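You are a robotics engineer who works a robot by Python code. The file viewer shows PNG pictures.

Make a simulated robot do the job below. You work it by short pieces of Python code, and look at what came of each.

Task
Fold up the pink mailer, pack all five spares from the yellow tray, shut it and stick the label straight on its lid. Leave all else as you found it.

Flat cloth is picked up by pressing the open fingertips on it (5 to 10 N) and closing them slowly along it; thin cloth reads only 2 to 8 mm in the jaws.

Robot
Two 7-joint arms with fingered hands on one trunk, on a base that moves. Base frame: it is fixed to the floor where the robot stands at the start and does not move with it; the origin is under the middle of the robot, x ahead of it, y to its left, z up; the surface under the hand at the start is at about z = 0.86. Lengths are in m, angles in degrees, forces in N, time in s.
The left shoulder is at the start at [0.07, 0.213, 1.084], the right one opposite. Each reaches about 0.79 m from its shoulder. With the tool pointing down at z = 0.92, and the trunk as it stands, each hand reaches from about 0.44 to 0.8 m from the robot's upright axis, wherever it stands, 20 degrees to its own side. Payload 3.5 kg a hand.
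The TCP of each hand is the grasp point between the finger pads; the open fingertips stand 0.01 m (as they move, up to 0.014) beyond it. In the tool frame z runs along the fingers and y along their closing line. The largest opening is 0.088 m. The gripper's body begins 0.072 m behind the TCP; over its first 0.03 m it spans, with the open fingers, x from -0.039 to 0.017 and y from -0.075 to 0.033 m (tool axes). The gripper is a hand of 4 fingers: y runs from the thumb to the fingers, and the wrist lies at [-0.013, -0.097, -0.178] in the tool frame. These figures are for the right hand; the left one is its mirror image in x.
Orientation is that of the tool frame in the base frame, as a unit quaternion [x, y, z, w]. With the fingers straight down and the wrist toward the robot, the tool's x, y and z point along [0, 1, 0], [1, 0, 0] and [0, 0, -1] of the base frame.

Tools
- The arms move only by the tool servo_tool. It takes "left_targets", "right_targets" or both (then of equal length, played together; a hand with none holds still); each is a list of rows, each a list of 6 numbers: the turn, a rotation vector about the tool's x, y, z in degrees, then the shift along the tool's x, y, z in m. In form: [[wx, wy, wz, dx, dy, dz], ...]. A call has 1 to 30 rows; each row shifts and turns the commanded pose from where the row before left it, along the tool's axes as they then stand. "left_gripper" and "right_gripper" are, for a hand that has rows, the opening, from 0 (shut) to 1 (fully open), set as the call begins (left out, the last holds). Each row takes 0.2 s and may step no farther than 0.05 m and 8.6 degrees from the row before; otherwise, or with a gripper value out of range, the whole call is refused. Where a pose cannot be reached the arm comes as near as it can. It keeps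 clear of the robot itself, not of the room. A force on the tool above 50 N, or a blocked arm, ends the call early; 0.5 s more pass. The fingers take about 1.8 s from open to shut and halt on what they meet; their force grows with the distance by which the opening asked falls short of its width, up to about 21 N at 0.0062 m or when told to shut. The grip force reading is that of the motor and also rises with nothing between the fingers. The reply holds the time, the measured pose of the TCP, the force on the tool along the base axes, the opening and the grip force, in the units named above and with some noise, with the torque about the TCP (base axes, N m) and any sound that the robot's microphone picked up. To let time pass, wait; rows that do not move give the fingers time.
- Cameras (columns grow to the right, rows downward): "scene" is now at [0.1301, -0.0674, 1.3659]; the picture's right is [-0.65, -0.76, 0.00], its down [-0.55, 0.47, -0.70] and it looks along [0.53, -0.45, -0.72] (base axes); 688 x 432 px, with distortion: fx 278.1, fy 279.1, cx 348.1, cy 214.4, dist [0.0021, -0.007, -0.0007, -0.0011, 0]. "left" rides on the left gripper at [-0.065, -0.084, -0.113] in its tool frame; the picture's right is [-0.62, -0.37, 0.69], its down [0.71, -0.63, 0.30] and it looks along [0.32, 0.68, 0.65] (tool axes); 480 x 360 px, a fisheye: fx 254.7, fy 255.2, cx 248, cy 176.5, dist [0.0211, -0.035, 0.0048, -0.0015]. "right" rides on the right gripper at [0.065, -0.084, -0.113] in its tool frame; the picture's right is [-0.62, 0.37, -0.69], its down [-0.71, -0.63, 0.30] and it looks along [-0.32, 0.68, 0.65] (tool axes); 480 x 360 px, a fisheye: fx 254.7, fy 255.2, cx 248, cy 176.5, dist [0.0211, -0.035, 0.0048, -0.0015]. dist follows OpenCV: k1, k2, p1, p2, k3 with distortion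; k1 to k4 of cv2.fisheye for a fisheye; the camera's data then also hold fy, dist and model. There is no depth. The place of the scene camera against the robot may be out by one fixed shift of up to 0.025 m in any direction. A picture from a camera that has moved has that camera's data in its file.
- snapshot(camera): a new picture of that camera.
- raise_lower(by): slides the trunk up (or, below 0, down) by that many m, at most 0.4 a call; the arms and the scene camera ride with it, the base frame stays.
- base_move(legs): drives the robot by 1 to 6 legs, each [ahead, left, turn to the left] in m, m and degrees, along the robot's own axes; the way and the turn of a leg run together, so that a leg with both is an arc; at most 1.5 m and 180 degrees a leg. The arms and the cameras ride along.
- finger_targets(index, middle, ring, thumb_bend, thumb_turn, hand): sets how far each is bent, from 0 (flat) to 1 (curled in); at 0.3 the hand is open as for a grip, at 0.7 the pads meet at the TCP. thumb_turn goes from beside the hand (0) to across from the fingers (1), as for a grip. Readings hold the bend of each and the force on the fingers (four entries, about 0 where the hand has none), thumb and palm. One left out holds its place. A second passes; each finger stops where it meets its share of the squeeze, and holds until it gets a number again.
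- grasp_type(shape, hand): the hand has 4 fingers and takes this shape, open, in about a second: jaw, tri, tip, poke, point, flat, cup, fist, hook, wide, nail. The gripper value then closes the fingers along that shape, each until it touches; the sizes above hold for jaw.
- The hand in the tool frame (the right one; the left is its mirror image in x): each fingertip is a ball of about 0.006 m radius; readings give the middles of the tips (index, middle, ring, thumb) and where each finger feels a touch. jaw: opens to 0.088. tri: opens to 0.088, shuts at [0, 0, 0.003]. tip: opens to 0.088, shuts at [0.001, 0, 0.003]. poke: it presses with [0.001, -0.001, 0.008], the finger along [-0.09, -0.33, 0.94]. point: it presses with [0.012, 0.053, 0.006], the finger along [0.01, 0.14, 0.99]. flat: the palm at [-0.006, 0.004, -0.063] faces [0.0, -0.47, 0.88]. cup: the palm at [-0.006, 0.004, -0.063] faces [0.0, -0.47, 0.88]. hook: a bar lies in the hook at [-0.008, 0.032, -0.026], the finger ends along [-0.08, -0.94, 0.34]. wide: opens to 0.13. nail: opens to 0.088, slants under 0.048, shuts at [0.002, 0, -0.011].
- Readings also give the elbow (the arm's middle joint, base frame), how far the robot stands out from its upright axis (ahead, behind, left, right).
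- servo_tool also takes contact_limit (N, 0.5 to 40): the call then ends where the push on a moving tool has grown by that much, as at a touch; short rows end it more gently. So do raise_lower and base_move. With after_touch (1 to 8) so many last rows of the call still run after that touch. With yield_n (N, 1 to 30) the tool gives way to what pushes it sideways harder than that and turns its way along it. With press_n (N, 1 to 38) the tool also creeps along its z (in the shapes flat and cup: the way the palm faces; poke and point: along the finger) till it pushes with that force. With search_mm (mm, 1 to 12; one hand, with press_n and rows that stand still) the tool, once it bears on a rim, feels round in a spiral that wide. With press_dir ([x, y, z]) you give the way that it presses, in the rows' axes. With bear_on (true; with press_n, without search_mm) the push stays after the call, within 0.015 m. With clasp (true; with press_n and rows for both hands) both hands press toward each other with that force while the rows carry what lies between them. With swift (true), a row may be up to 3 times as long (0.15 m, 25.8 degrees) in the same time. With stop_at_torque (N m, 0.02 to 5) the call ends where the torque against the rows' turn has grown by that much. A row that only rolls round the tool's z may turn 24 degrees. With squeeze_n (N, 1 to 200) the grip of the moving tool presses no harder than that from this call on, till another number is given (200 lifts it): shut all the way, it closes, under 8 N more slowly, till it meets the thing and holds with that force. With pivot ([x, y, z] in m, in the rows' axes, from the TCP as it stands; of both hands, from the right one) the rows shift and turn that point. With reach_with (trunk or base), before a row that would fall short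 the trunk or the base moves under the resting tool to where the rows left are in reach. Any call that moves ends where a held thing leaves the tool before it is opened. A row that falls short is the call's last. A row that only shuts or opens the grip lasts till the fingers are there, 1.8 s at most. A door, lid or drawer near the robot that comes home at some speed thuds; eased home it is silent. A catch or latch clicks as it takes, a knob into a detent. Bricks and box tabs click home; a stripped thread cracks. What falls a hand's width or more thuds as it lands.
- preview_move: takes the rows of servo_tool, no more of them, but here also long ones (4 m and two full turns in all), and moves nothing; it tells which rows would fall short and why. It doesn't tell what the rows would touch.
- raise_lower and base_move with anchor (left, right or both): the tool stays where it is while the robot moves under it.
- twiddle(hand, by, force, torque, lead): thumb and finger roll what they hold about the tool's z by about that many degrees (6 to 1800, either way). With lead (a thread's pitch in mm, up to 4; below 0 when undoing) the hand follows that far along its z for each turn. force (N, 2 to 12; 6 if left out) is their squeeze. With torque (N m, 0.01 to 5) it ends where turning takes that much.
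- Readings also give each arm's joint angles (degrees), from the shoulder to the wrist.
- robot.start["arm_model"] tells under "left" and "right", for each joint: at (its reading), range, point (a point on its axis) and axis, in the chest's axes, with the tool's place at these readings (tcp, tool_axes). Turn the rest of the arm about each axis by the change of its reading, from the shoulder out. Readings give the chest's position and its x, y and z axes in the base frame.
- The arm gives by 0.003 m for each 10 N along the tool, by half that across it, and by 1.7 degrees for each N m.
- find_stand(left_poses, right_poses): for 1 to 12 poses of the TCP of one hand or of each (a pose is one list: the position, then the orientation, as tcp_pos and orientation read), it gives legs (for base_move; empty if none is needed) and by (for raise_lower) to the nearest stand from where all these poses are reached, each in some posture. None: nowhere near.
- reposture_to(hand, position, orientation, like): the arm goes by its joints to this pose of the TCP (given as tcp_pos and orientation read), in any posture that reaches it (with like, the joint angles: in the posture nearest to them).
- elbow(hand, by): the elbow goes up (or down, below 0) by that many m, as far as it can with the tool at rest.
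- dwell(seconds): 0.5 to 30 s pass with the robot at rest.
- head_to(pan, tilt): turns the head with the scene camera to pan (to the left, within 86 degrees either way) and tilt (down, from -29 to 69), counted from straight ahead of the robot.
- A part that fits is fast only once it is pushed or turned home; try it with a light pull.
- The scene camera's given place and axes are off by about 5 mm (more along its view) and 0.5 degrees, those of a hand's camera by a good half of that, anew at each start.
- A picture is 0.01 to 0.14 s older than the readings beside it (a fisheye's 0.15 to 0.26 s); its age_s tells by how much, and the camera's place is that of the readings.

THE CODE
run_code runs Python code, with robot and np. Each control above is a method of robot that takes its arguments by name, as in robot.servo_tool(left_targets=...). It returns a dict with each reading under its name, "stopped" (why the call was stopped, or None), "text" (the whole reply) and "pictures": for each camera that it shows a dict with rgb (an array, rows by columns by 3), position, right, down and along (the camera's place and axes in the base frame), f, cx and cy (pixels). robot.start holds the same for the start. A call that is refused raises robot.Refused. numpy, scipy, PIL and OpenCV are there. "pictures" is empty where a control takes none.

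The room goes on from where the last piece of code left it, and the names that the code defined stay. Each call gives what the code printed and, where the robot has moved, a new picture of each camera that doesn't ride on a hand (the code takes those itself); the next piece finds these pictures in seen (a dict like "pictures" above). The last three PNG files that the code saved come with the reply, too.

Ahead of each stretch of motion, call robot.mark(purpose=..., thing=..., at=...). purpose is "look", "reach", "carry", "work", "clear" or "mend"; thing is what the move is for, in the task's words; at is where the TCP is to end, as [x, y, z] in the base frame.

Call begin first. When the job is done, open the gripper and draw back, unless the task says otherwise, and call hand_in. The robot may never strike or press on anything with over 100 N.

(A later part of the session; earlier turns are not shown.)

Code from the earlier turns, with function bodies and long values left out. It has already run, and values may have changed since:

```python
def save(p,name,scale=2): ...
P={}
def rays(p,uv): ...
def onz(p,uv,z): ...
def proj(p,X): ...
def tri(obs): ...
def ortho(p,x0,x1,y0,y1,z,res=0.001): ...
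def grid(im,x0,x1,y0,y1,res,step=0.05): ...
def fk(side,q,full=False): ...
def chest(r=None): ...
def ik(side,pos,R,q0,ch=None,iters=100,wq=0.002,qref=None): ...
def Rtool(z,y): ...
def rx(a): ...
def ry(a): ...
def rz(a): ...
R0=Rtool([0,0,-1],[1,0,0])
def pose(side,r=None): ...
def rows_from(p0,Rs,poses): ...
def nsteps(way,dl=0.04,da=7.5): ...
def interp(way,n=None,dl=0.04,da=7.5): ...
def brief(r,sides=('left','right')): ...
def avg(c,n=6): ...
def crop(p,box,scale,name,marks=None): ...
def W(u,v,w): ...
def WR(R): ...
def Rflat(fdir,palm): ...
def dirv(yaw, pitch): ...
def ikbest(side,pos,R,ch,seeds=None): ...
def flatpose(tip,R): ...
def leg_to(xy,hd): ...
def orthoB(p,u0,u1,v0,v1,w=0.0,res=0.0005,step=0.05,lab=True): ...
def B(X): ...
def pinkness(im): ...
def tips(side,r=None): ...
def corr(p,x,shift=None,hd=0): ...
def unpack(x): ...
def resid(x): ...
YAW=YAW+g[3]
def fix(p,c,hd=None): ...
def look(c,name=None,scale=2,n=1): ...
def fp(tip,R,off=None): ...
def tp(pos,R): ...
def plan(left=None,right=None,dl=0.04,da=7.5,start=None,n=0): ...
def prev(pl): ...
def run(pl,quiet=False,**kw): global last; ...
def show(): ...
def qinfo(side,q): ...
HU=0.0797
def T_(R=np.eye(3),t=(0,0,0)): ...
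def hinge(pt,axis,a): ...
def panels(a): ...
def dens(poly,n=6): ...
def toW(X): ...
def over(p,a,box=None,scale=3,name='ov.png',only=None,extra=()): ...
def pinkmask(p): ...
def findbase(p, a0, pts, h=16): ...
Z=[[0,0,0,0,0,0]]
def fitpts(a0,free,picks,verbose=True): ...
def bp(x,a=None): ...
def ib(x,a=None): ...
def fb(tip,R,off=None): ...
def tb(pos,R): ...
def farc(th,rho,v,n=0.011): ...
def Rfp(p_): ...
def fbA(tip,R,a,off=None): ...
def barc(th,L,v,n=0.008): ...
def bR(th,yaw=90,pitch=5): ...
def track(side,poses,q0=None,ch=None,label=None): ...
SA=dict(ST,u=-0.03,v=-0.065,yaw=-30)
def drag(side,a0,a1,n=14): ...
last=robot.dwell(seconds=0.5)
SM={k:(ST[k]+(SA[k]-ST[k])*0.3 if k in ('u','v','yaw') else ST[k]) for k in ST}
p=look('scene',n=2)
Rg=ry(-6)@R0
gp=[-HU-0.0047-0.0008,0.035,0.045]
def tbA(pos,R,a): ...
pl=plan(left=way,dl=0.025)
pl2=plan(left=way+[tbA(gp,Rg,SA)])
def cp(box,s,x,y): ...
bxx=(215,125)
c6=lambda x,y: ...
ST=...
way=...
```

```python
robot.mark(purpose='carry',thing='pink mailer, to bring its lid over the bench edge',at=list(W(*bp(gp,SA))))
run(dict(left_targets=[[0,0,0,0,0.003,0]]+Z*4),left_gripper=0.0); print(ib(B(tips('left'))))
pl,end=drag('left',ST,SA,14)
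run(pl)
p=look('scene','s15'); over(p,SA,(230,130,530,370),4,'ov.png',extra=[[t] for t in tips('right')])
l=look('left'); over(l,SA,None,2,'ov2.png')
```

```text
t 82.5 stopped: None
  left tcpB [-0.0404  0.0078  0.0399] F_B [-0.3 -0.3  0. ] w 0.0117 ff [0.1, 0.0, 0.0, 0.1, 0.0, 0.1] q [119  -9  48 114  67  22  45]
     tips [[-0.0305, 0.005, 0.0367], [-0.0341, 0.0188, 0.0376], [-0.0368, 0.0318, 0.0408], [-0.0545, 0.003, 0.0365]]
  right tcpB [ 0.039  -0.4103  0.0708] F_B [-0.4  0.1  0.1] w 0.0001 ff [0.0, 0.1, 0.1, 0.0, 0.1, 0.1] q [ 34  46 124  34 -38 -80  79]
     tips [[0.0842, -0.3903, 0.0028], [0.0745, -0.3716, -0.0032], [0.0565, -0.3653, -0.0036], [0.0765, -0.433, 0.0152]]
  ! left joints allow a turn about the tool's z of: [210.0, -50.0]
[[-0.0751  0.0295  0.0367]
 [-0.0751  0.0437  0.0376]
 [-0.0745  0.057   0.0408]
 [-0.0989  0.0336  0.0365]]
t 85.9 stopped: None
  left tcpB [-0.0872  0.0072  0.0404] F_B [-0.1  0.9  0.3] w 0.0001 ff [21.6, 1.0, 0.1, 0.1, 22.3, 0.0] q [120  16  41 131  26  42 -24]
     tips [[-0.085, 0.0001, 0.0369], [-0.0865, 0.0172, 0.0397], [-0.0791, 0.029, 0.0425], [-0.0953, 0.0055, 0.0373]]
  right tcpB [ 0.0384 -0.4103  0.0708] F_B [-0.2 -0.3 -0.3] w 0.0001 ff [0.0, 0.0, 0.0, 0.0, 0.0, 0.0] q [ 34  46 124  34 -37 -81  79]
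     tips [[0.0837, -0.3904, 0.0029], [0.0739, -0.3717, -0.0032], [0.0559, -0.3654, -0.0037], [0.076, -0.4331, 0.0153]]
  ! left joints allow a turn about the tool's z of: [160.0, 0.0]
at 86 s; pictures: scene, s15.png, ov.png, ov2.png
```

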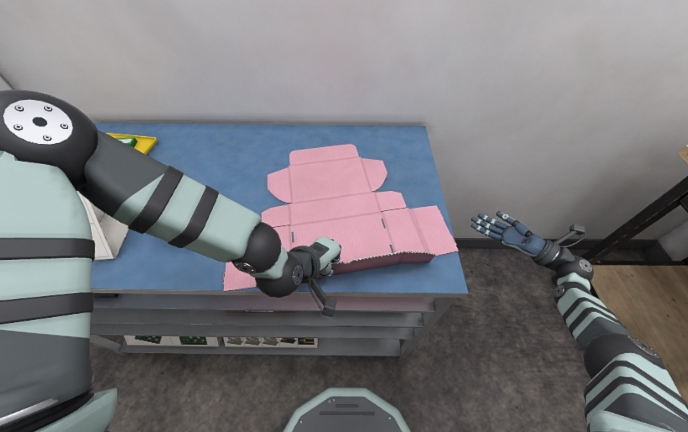

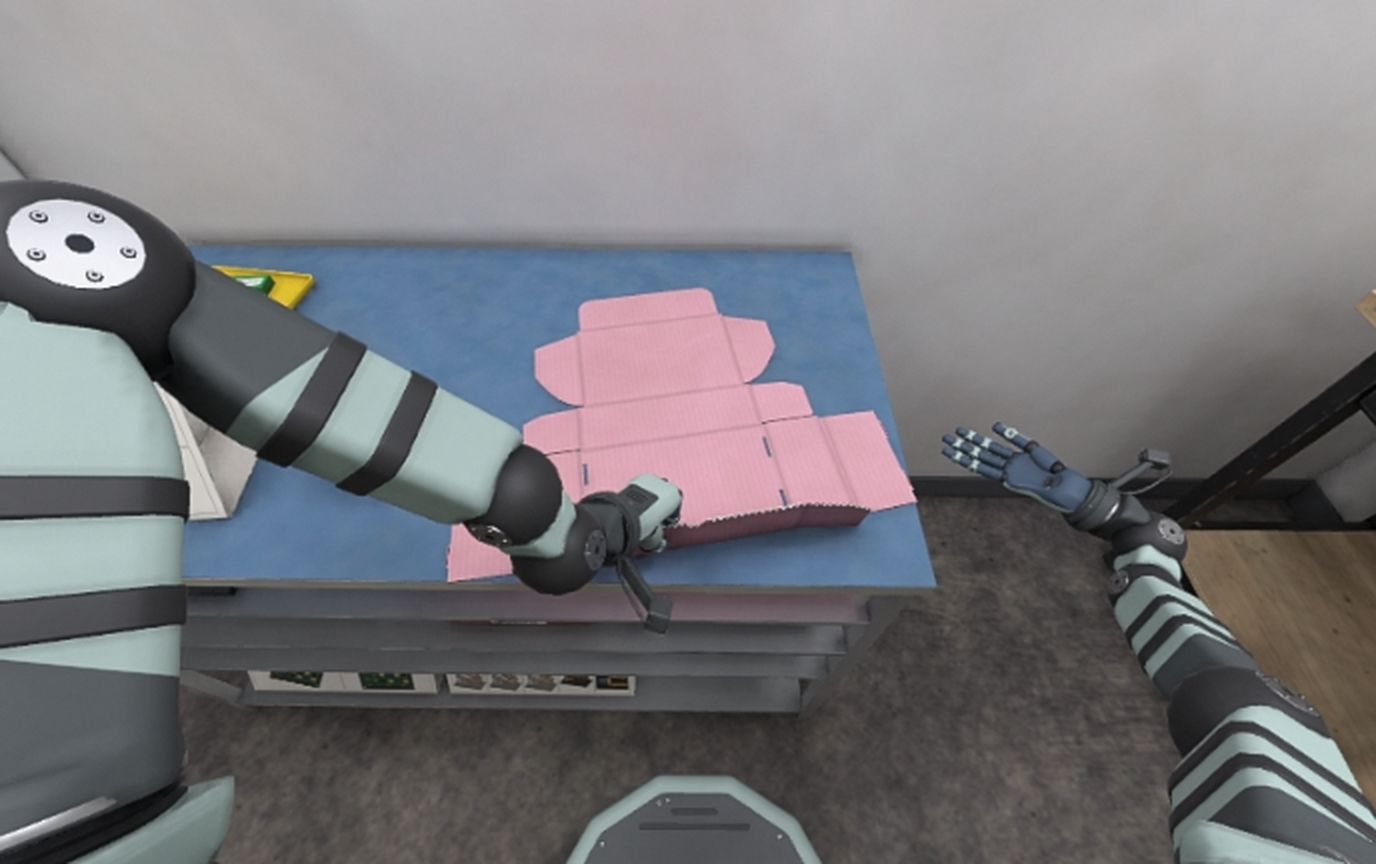

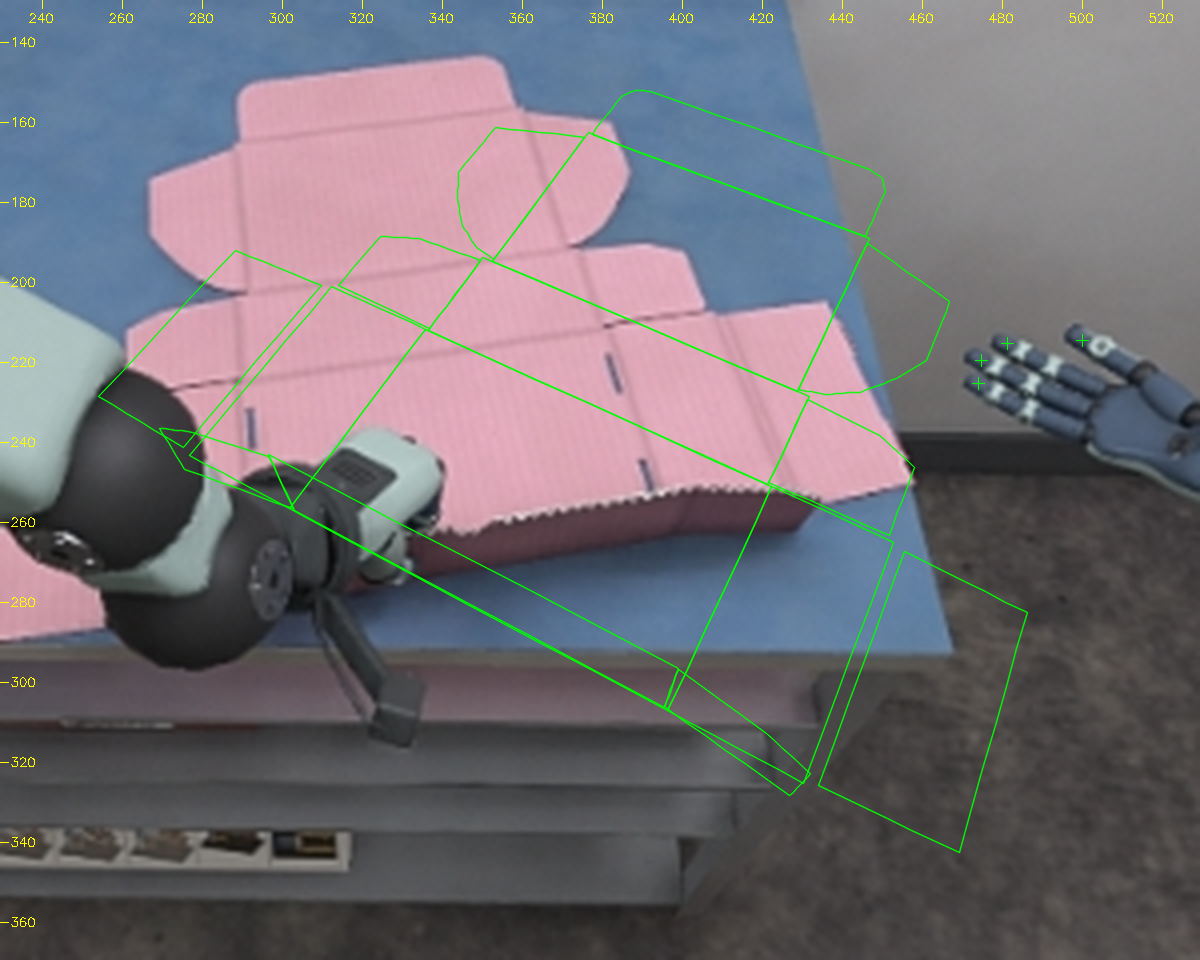

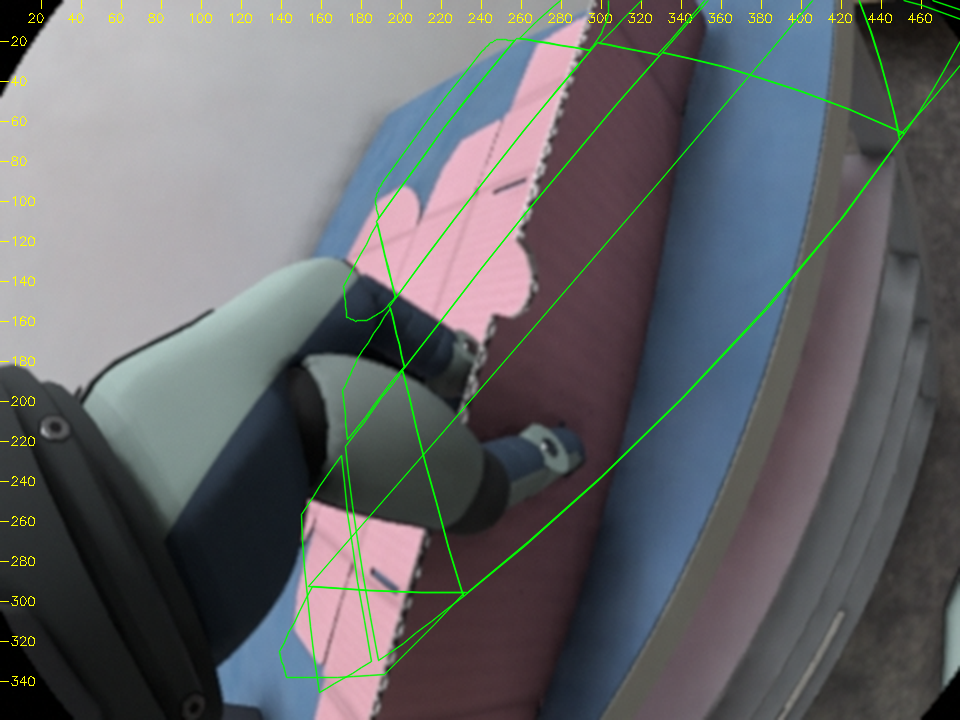

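```python
p=P['s15']
ST=fitpts(dict(ST,u=0,v=-0.01,yaw=9.5),['u','v','yaw','front'],[(p,'inL',1,(448/2,581/2)),(p,'inR',1,(916/2-.3,502/2)),(p,'inR',2,(873/2-.3,411/2)),(p,'wingR',5,(765/2-.3,321/2)),(p,'wingL',5,(535/2-.3,349/2)),(p,'base',1,(762/2-.3,422/2)),(p,'efR',2,(868/2,509/2))])
hb=ib(B(pose('left')[0])); print(hb)
SA=dict(ST,u=-0.03,v=-0.065,yaw=-30)
hb=np.array([-0.0855,hb[1],0.043])
Rk=lambda psi:ry(-5)@rz(-psi)@R0
way=[tb(hb,Rk(55)),tb(hb,Rk(70))]
for s in np.linspace(0,1,6)[1:]:
    a={k:ST[k]+(SA[k]-ST[k])*s for k in ('u','v','yaw')}; way.append(tbA(hb,Rk(70+4*min(1,s*3)),a))
pl=plan(left=way,dl=0.012,da=4.5); prev(pl); q=track('left',way[-2:])
```

```text
{'u': 0.0005, 'v': -0.0115, 'yaw': 9.9203, 'front': 82.7275, 'efL': -9.486, 'efR': -10.2406} res [-1.6, -0.3, 0.2, -0.2, -0.2, -0.1, 0.2, -0.3, -0.3, 0.1, 0.3, 0.6, 0.7, -0.2]
[-0.0831  0.0335  0.0404]
17 rows: ['every row is in reach']
0 err 0 mm 0 deg q [120  23  33 113   1 -13 -98] elbow [-0.18  0.29  0.44] wrist [-0.08  0.11  0.22]
1 err 0 mm 0 deg q [ 119   21   33  109    0  -21 -103] elbow [-0.17  0.28  0.43] wrist [-0.07  0.11  0.22]
at 86 s; pictures: scene
```

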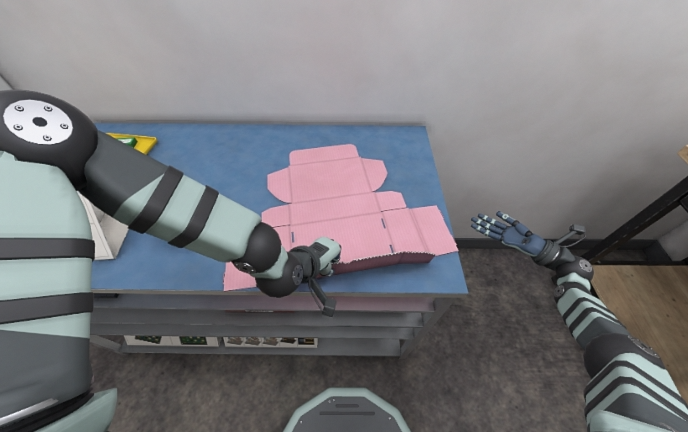

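```python
robot.mark(purpose='carry',thing='pink mailer, to bring its lid over the bench edge',at=list(way[-1][0]))
pl['left_targets']=Z*2+pl['left_targets']
run(pl,left_gripper=0.35)
p=look('scene','s16'); over(p,SA,(230,130,530,370),4,'ov.png',extra=[[t] for t in tips('right')])
```

```text
t 91.6 stopped: None
  left tcpB [-0.0849  0.0071  0.0447] F_B [ 0.3 -0.7  1.4] w 0.0429 ff [4.2, 0.0, 0.0, 0.1, 3.7, 0.1] q [ 119   22   34  109    1  -21 -103]
     tips [[-0.0944, -0.0196, 0.0406], [-0.0824, -0.0211, 0.0435], [-0.0699, -0.0266, 0.0469], [-0.0818, 0.0335, 0.0405]]
  right tcpB [ 0.0383 -0.4106  0.0707] F_B [ 0.3 -0.9 -0.7] w 0.0001 ff [0.1, 0.1, 0.0, 0.0, 0.0, 0.0] q [ 34  46 124  34 -38 -80  79]
     tips [[0.0836, -0.3907, 0.0027], [0.0738, -0.372, -0.0033], [0.0558, -0.3656, -0.0037], [0.0759, -0.4334, 0.0151]]
  ! left joints allow a turn about the tool's z of: [90.0, -300.0]
at 92 s; pictures: scene, s16.png, ov.png
```

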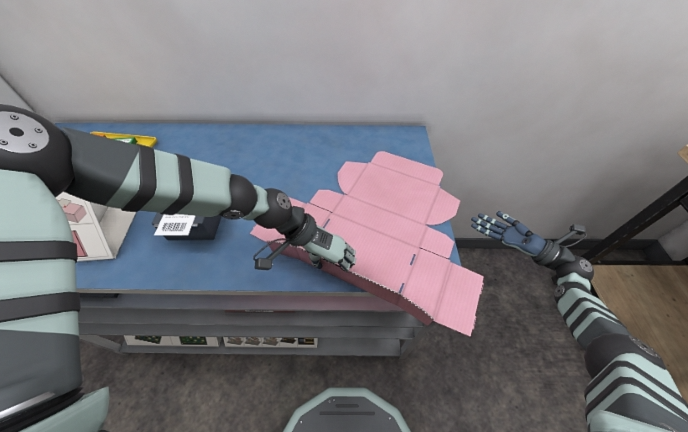

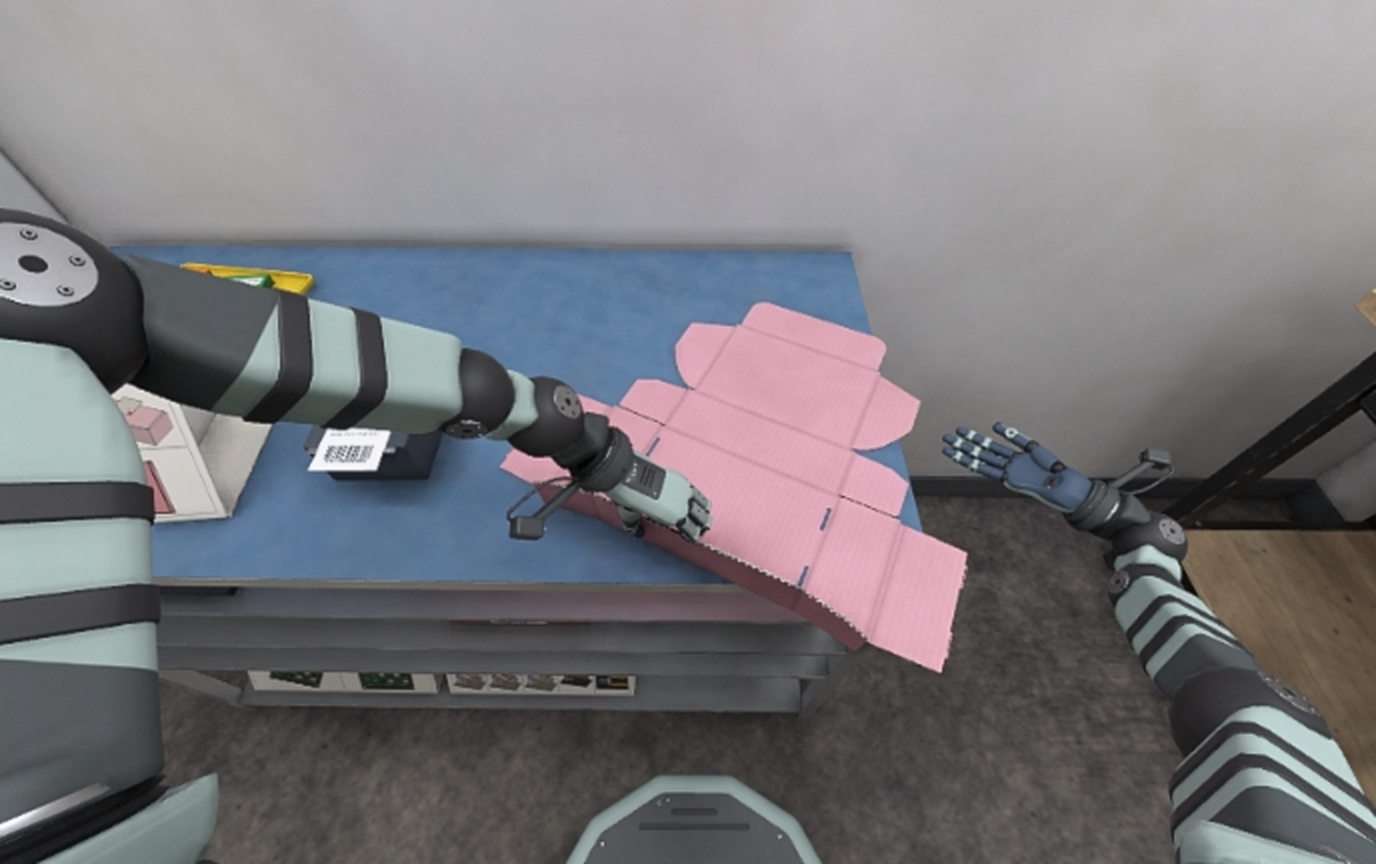

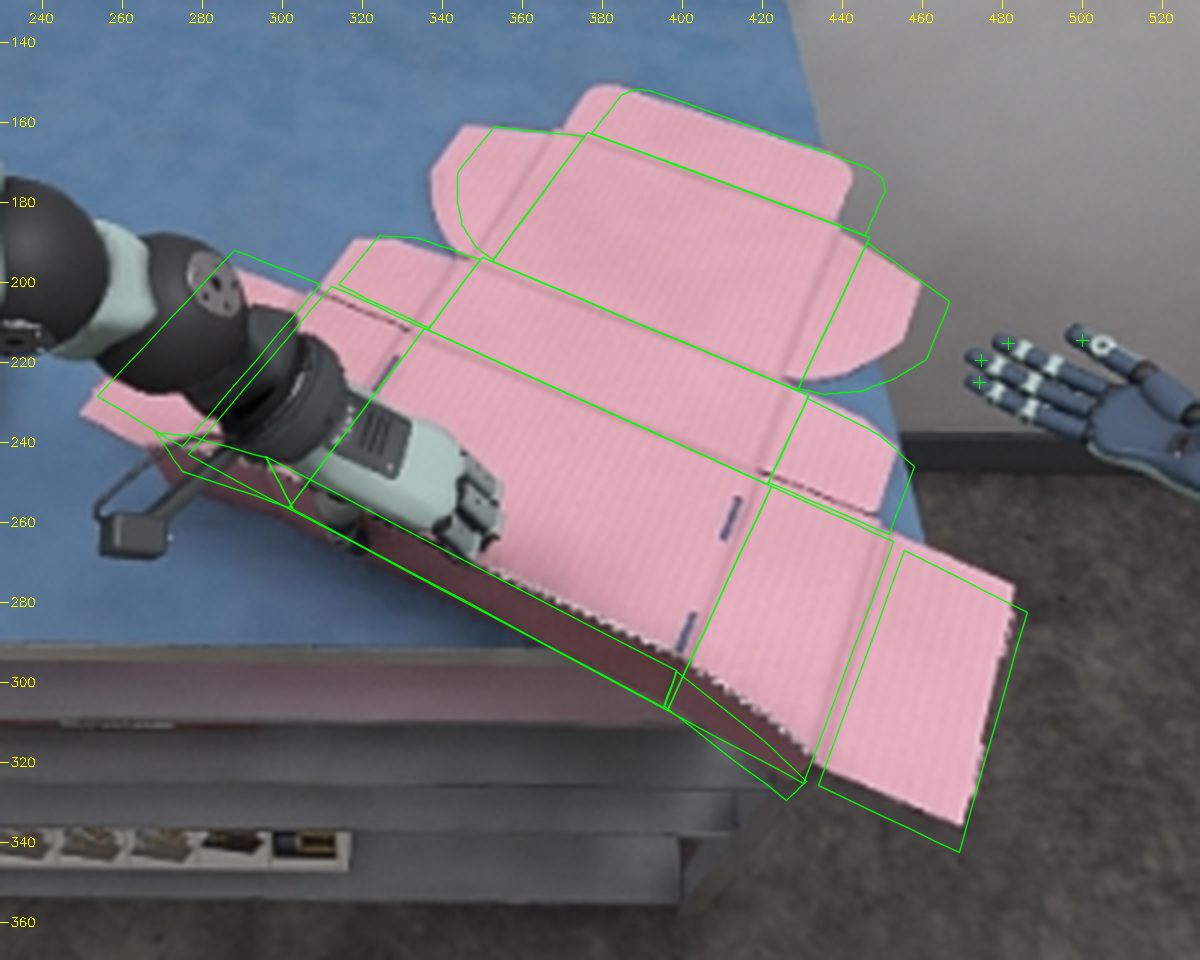

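```python
p0,R0_=pose('left')
run(plan(left=[(p0,rz(-4.2)@R0_)],n=2),quiet=True)
p=look('scene','s17'); crop(p,(240,135,500,350),5,'a.png')
```

```text
at 93 s; pictures: scene, s17.png, a.png
```

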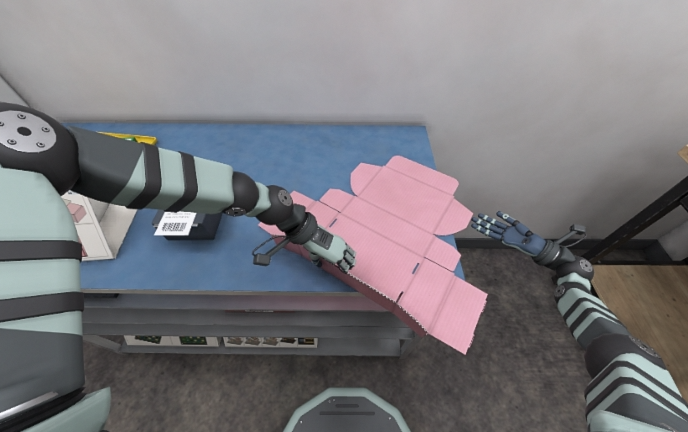

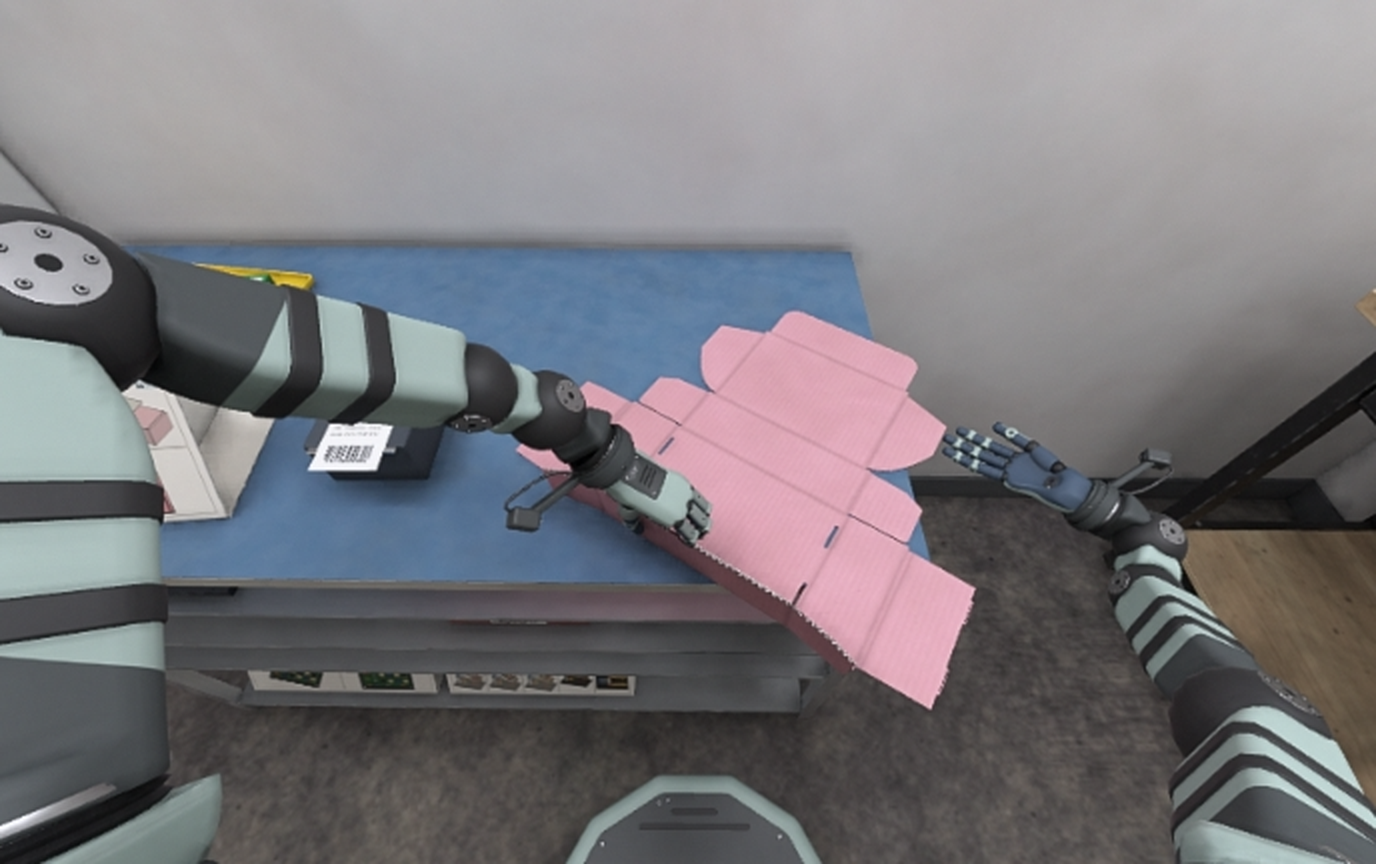

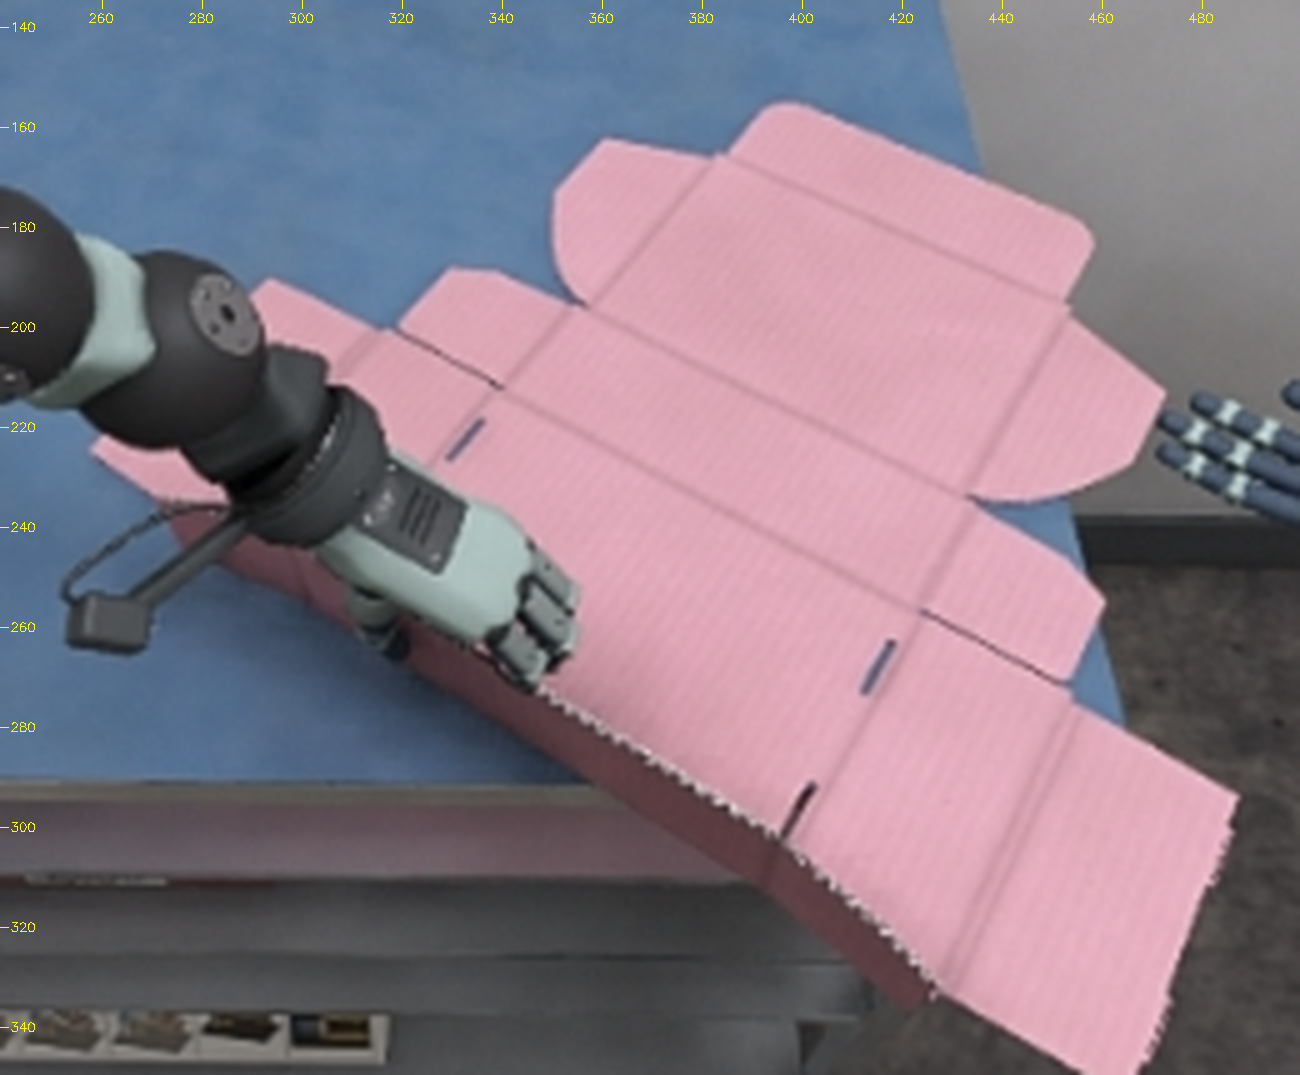

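```python
c5=lambda x,y:cp((240,135),5,x,y)
ST=fitpts(dict(SA),['u','v','yaw'],[(p,'inL',1,c5(91,450)),(p,'inL',2,c5(268,279)),(p,'inR',2,c5(1239,797)),(p,'wingR',5,c5(1167,393)),(p,'wingL',5,c5(605,140)),(p,'base',1,c5(921,610)),(p,'base',2,c5(503,387))])
Rh4=rz(-90)@R0@rx(-1.1)
p0,R0_=pose('left')
way=[(p0+[0,0,0.012],rz(5)@R0_),tb([-0.085,0.045,0.088],Rk(72)),tb([-0.05,0.11,0.088],rz(-86)@R0),tb([-0.045,0.15,0.05],Rh4),tb([-0.045,0.155,-0.003],Rh4)]
pl=plan(left=way,dl=0.018); prev(pl)
robot.mark(purpose='reach',thing='hold the base of the pink mailer down',at=list(way[-1][0]))
run(pl,left_gripper=1.0,quiet=True)
run(dict(left_targets=Z*3),press_n=24,bear_on=True); print(ib(B(tips('left'))),last['left_bend'])
p=look('scene','s18'); over(p,ST,(230,130,530,370),4,'ov.png',extra=[[t] for t in tips('right')])
```

```text
{'u': -0.0368, 'v': -0.0655, 'yaw': -34.0021, 'front': 82.7275, 'efL': -9.486, 'efR': -10.2406} res [-0.4, -0.0, 0.5, -0.3, 0.0, -0.3, 0.5, -0.5, 0.1, -0.1, 0.0, 0.6, -1.0, 0.3]
13 rows: ['every row is in reach']
t 96.8 stopped: None
  left tcpB [ 0.0133  0.0865 -0.008 ] F_B [-0.8  2.  19.5] w 0.1298 ff [0.5, 8.1, 0.0, 0.0, 11.6, 0.0] q [ 101   13   25   63   -7  -63 -120]
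     tips [[-0.0299, 0.0321, 0.0061], [-0.0192, 0.022, 0.0062], [-0.0067, 0.014, 0.0067], [0.0525, 0.147, 0.0041]]
  right tcpB [ 0.0367 -0.4097  0.0702] F_B [-0.4 -1.1 -0.7] w 0.0001 ff [0.0, 0.1, 0.1, 0.1, 0.0, 0.1] q [ 34  46 124  34 -37 -81  79]
     tips [[0.0822, -0.3897, 0.0024], [0.0724, -0.371, -0.0036], [0.0544, -0.3646, -0.0041], [0.0744, -0.4324, 0.0147]]
  ! left joints allow a turn about the tool's z of: [120.0, -220.0]
[[-0.0488  0.0848  0.0061]
 [-0.0343  0.0824  0.0062]
 [-0.0195  0.0828  0.0067]
 [-0.0448  0.2261  0.0041]] [0.13, 0.14, 0.12, 0.0, 1.0]
at 97 s; pictures: scene, s18.png, ov.png
```

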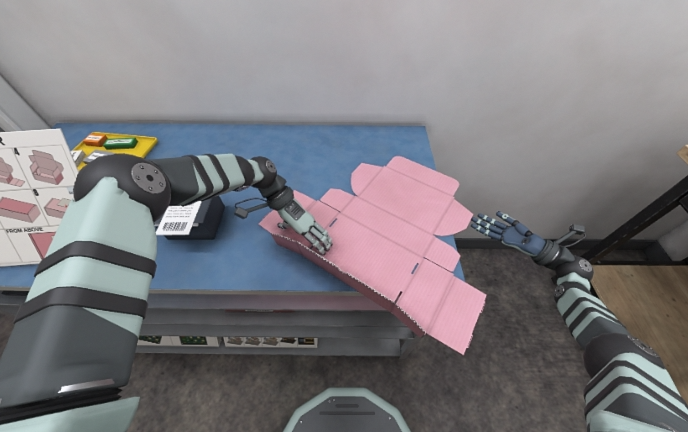

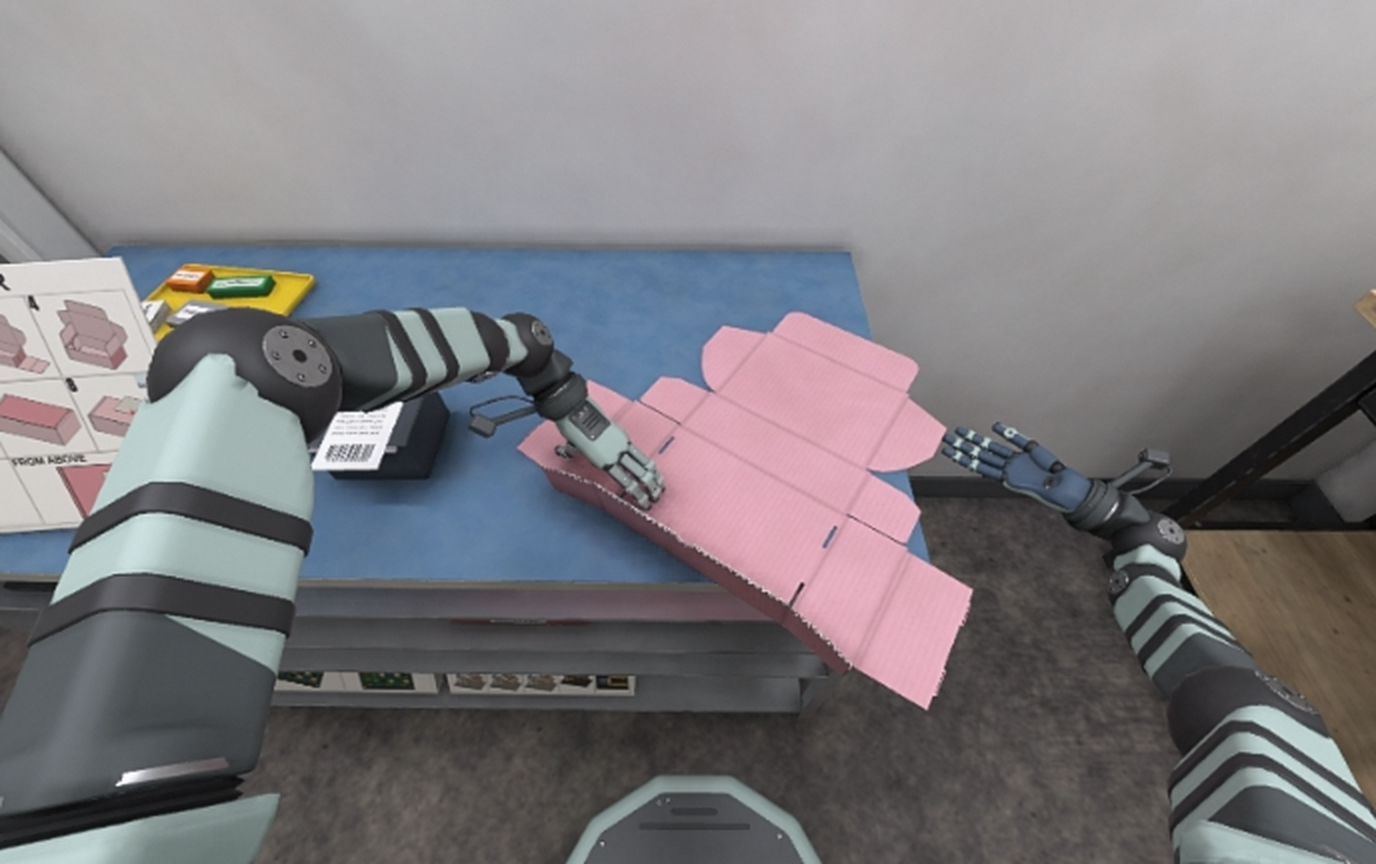

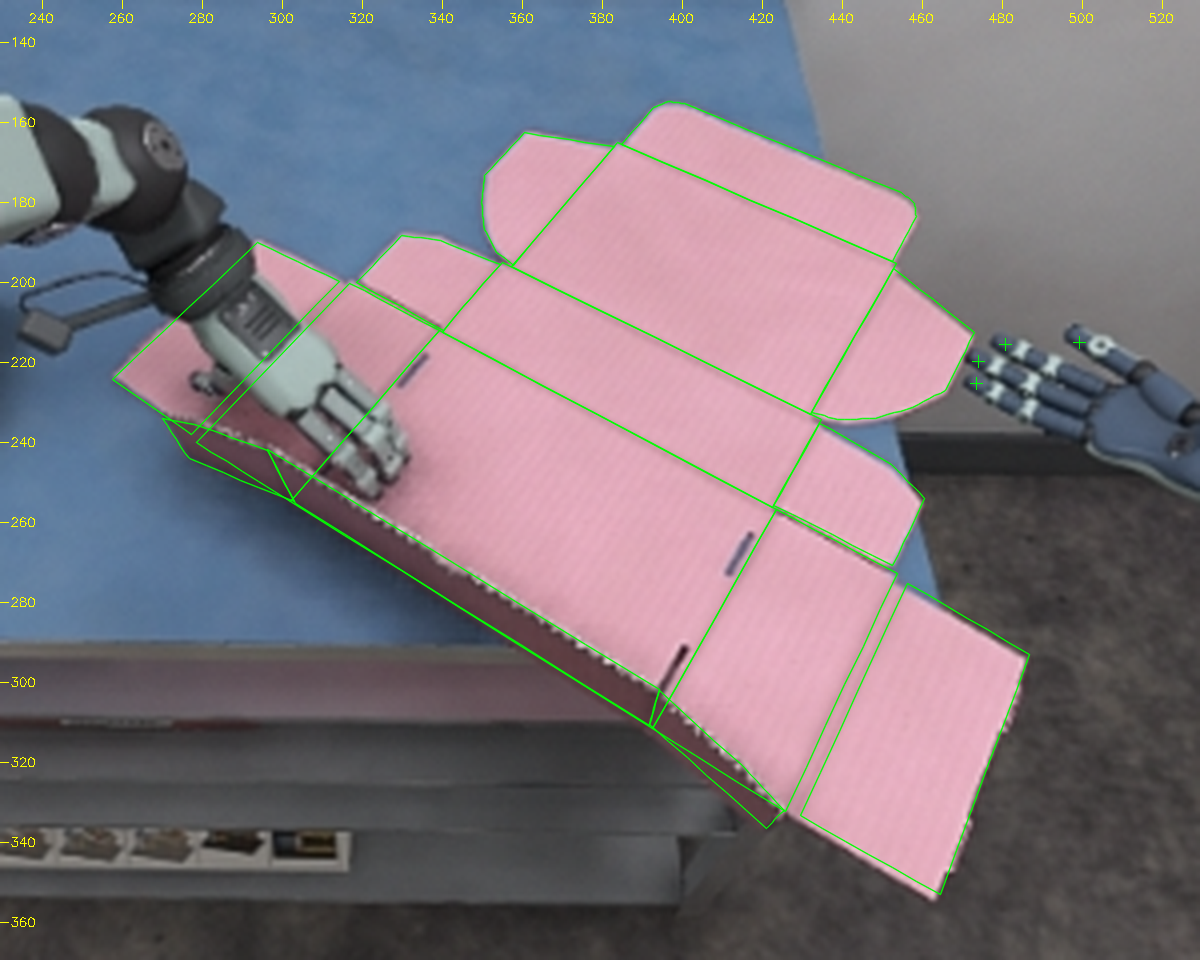

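```python
way=[fb([0.261,-0.194,-0.022],bR(6,84,10)),fb([0.262,-0.142,-0.022],bR(4,85,8)),fb(barc(3,0.181,-0.138),bR(6,86,7)),fb(barc(14,0.175,-0.13),bR(15,88,6)),fb(barc(26,0.158,-0.117),bR(27,91,4)),fb(barc(42,0.138,-0.104),bR(42,95,3)),fb(barc(60,0.122,-0.098),bR(60,98,3))]
pl=plan(right=way,dl=0.014); prev(pl)
robot.mark(purpose='work',thing='fold up the back wall of the pink mailer',at=list(way[-1][0]))
run(pl); print(ib(B(tips('right'))),np.array(last['right_ft_force'])@rz(YAW+ST['yaw']))
p=look('scene','s19'); over(p,dict(ST,back=60),(230,100,530,370),4,'ov.png',extra=[[t] for t in tips('right')])
look('left','l19')
```

```text
20 rows: ['right hand would fall short: row 4, 5 (row 4: the arm is stretched; short by 0.013 m and 1.0 degrees; another posture of the arm reaches the last pose; with reach_with the robot looks for a place from which the rows are in reach)']
t 98.0 stopped: None
  left tcpB [ 0.0137  0.0861 -0.0069] F_B [-0.9  3.8 24.4] w 0.1299 ff [0.3, 12.0, 0.0, 0.0, 11.3, 0.0] q [ 101   14   26   63   -7  -63 -120]
     tips [[-0.0303, 0.0315, 0.0064], [-0.0195, 0.0205, 0.0072], [-0.0061, 0.0137, 0.0084], [0.053, 0.1448, 0.0061]]
  right tcpB [ 0.037  -0.4177  0.0511] F_B [ 0.3 -0.4  0.3] w 0.0001 ff [0.0, 0.0, 0.1, 0.1, 0.0, 0.1] q [ 39  36 131  13 -15 -95  63]
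     tips [[0.0823, -0.3909, -0.0144], [0.0724, -0.3717, -0.0185], [0.0544, -0.3654, -0.0184], [0.0748, -0.4346, -0.0064]]
  ! right hand out of reach, approached as far as the arm can: row 2 (row 2: the arm is stretched; short by 0.004 m and 1.0 degrees)
  ! right joints allow a turn about the tool's z of: [0.0, 0.0]
[[ 0.2807 -0.2031 -0.0144]
 [ 0.2618 -0.1928 -0.0185]
 [ 0.2434 -0.1976 -0.0184]
 [ 0.2989 -0.2436 -0.0064]] [ 0.5034 -0.1912  0.3   ]
at 98 s; pictures: scene, s19.png, ov.png, l19.png
```

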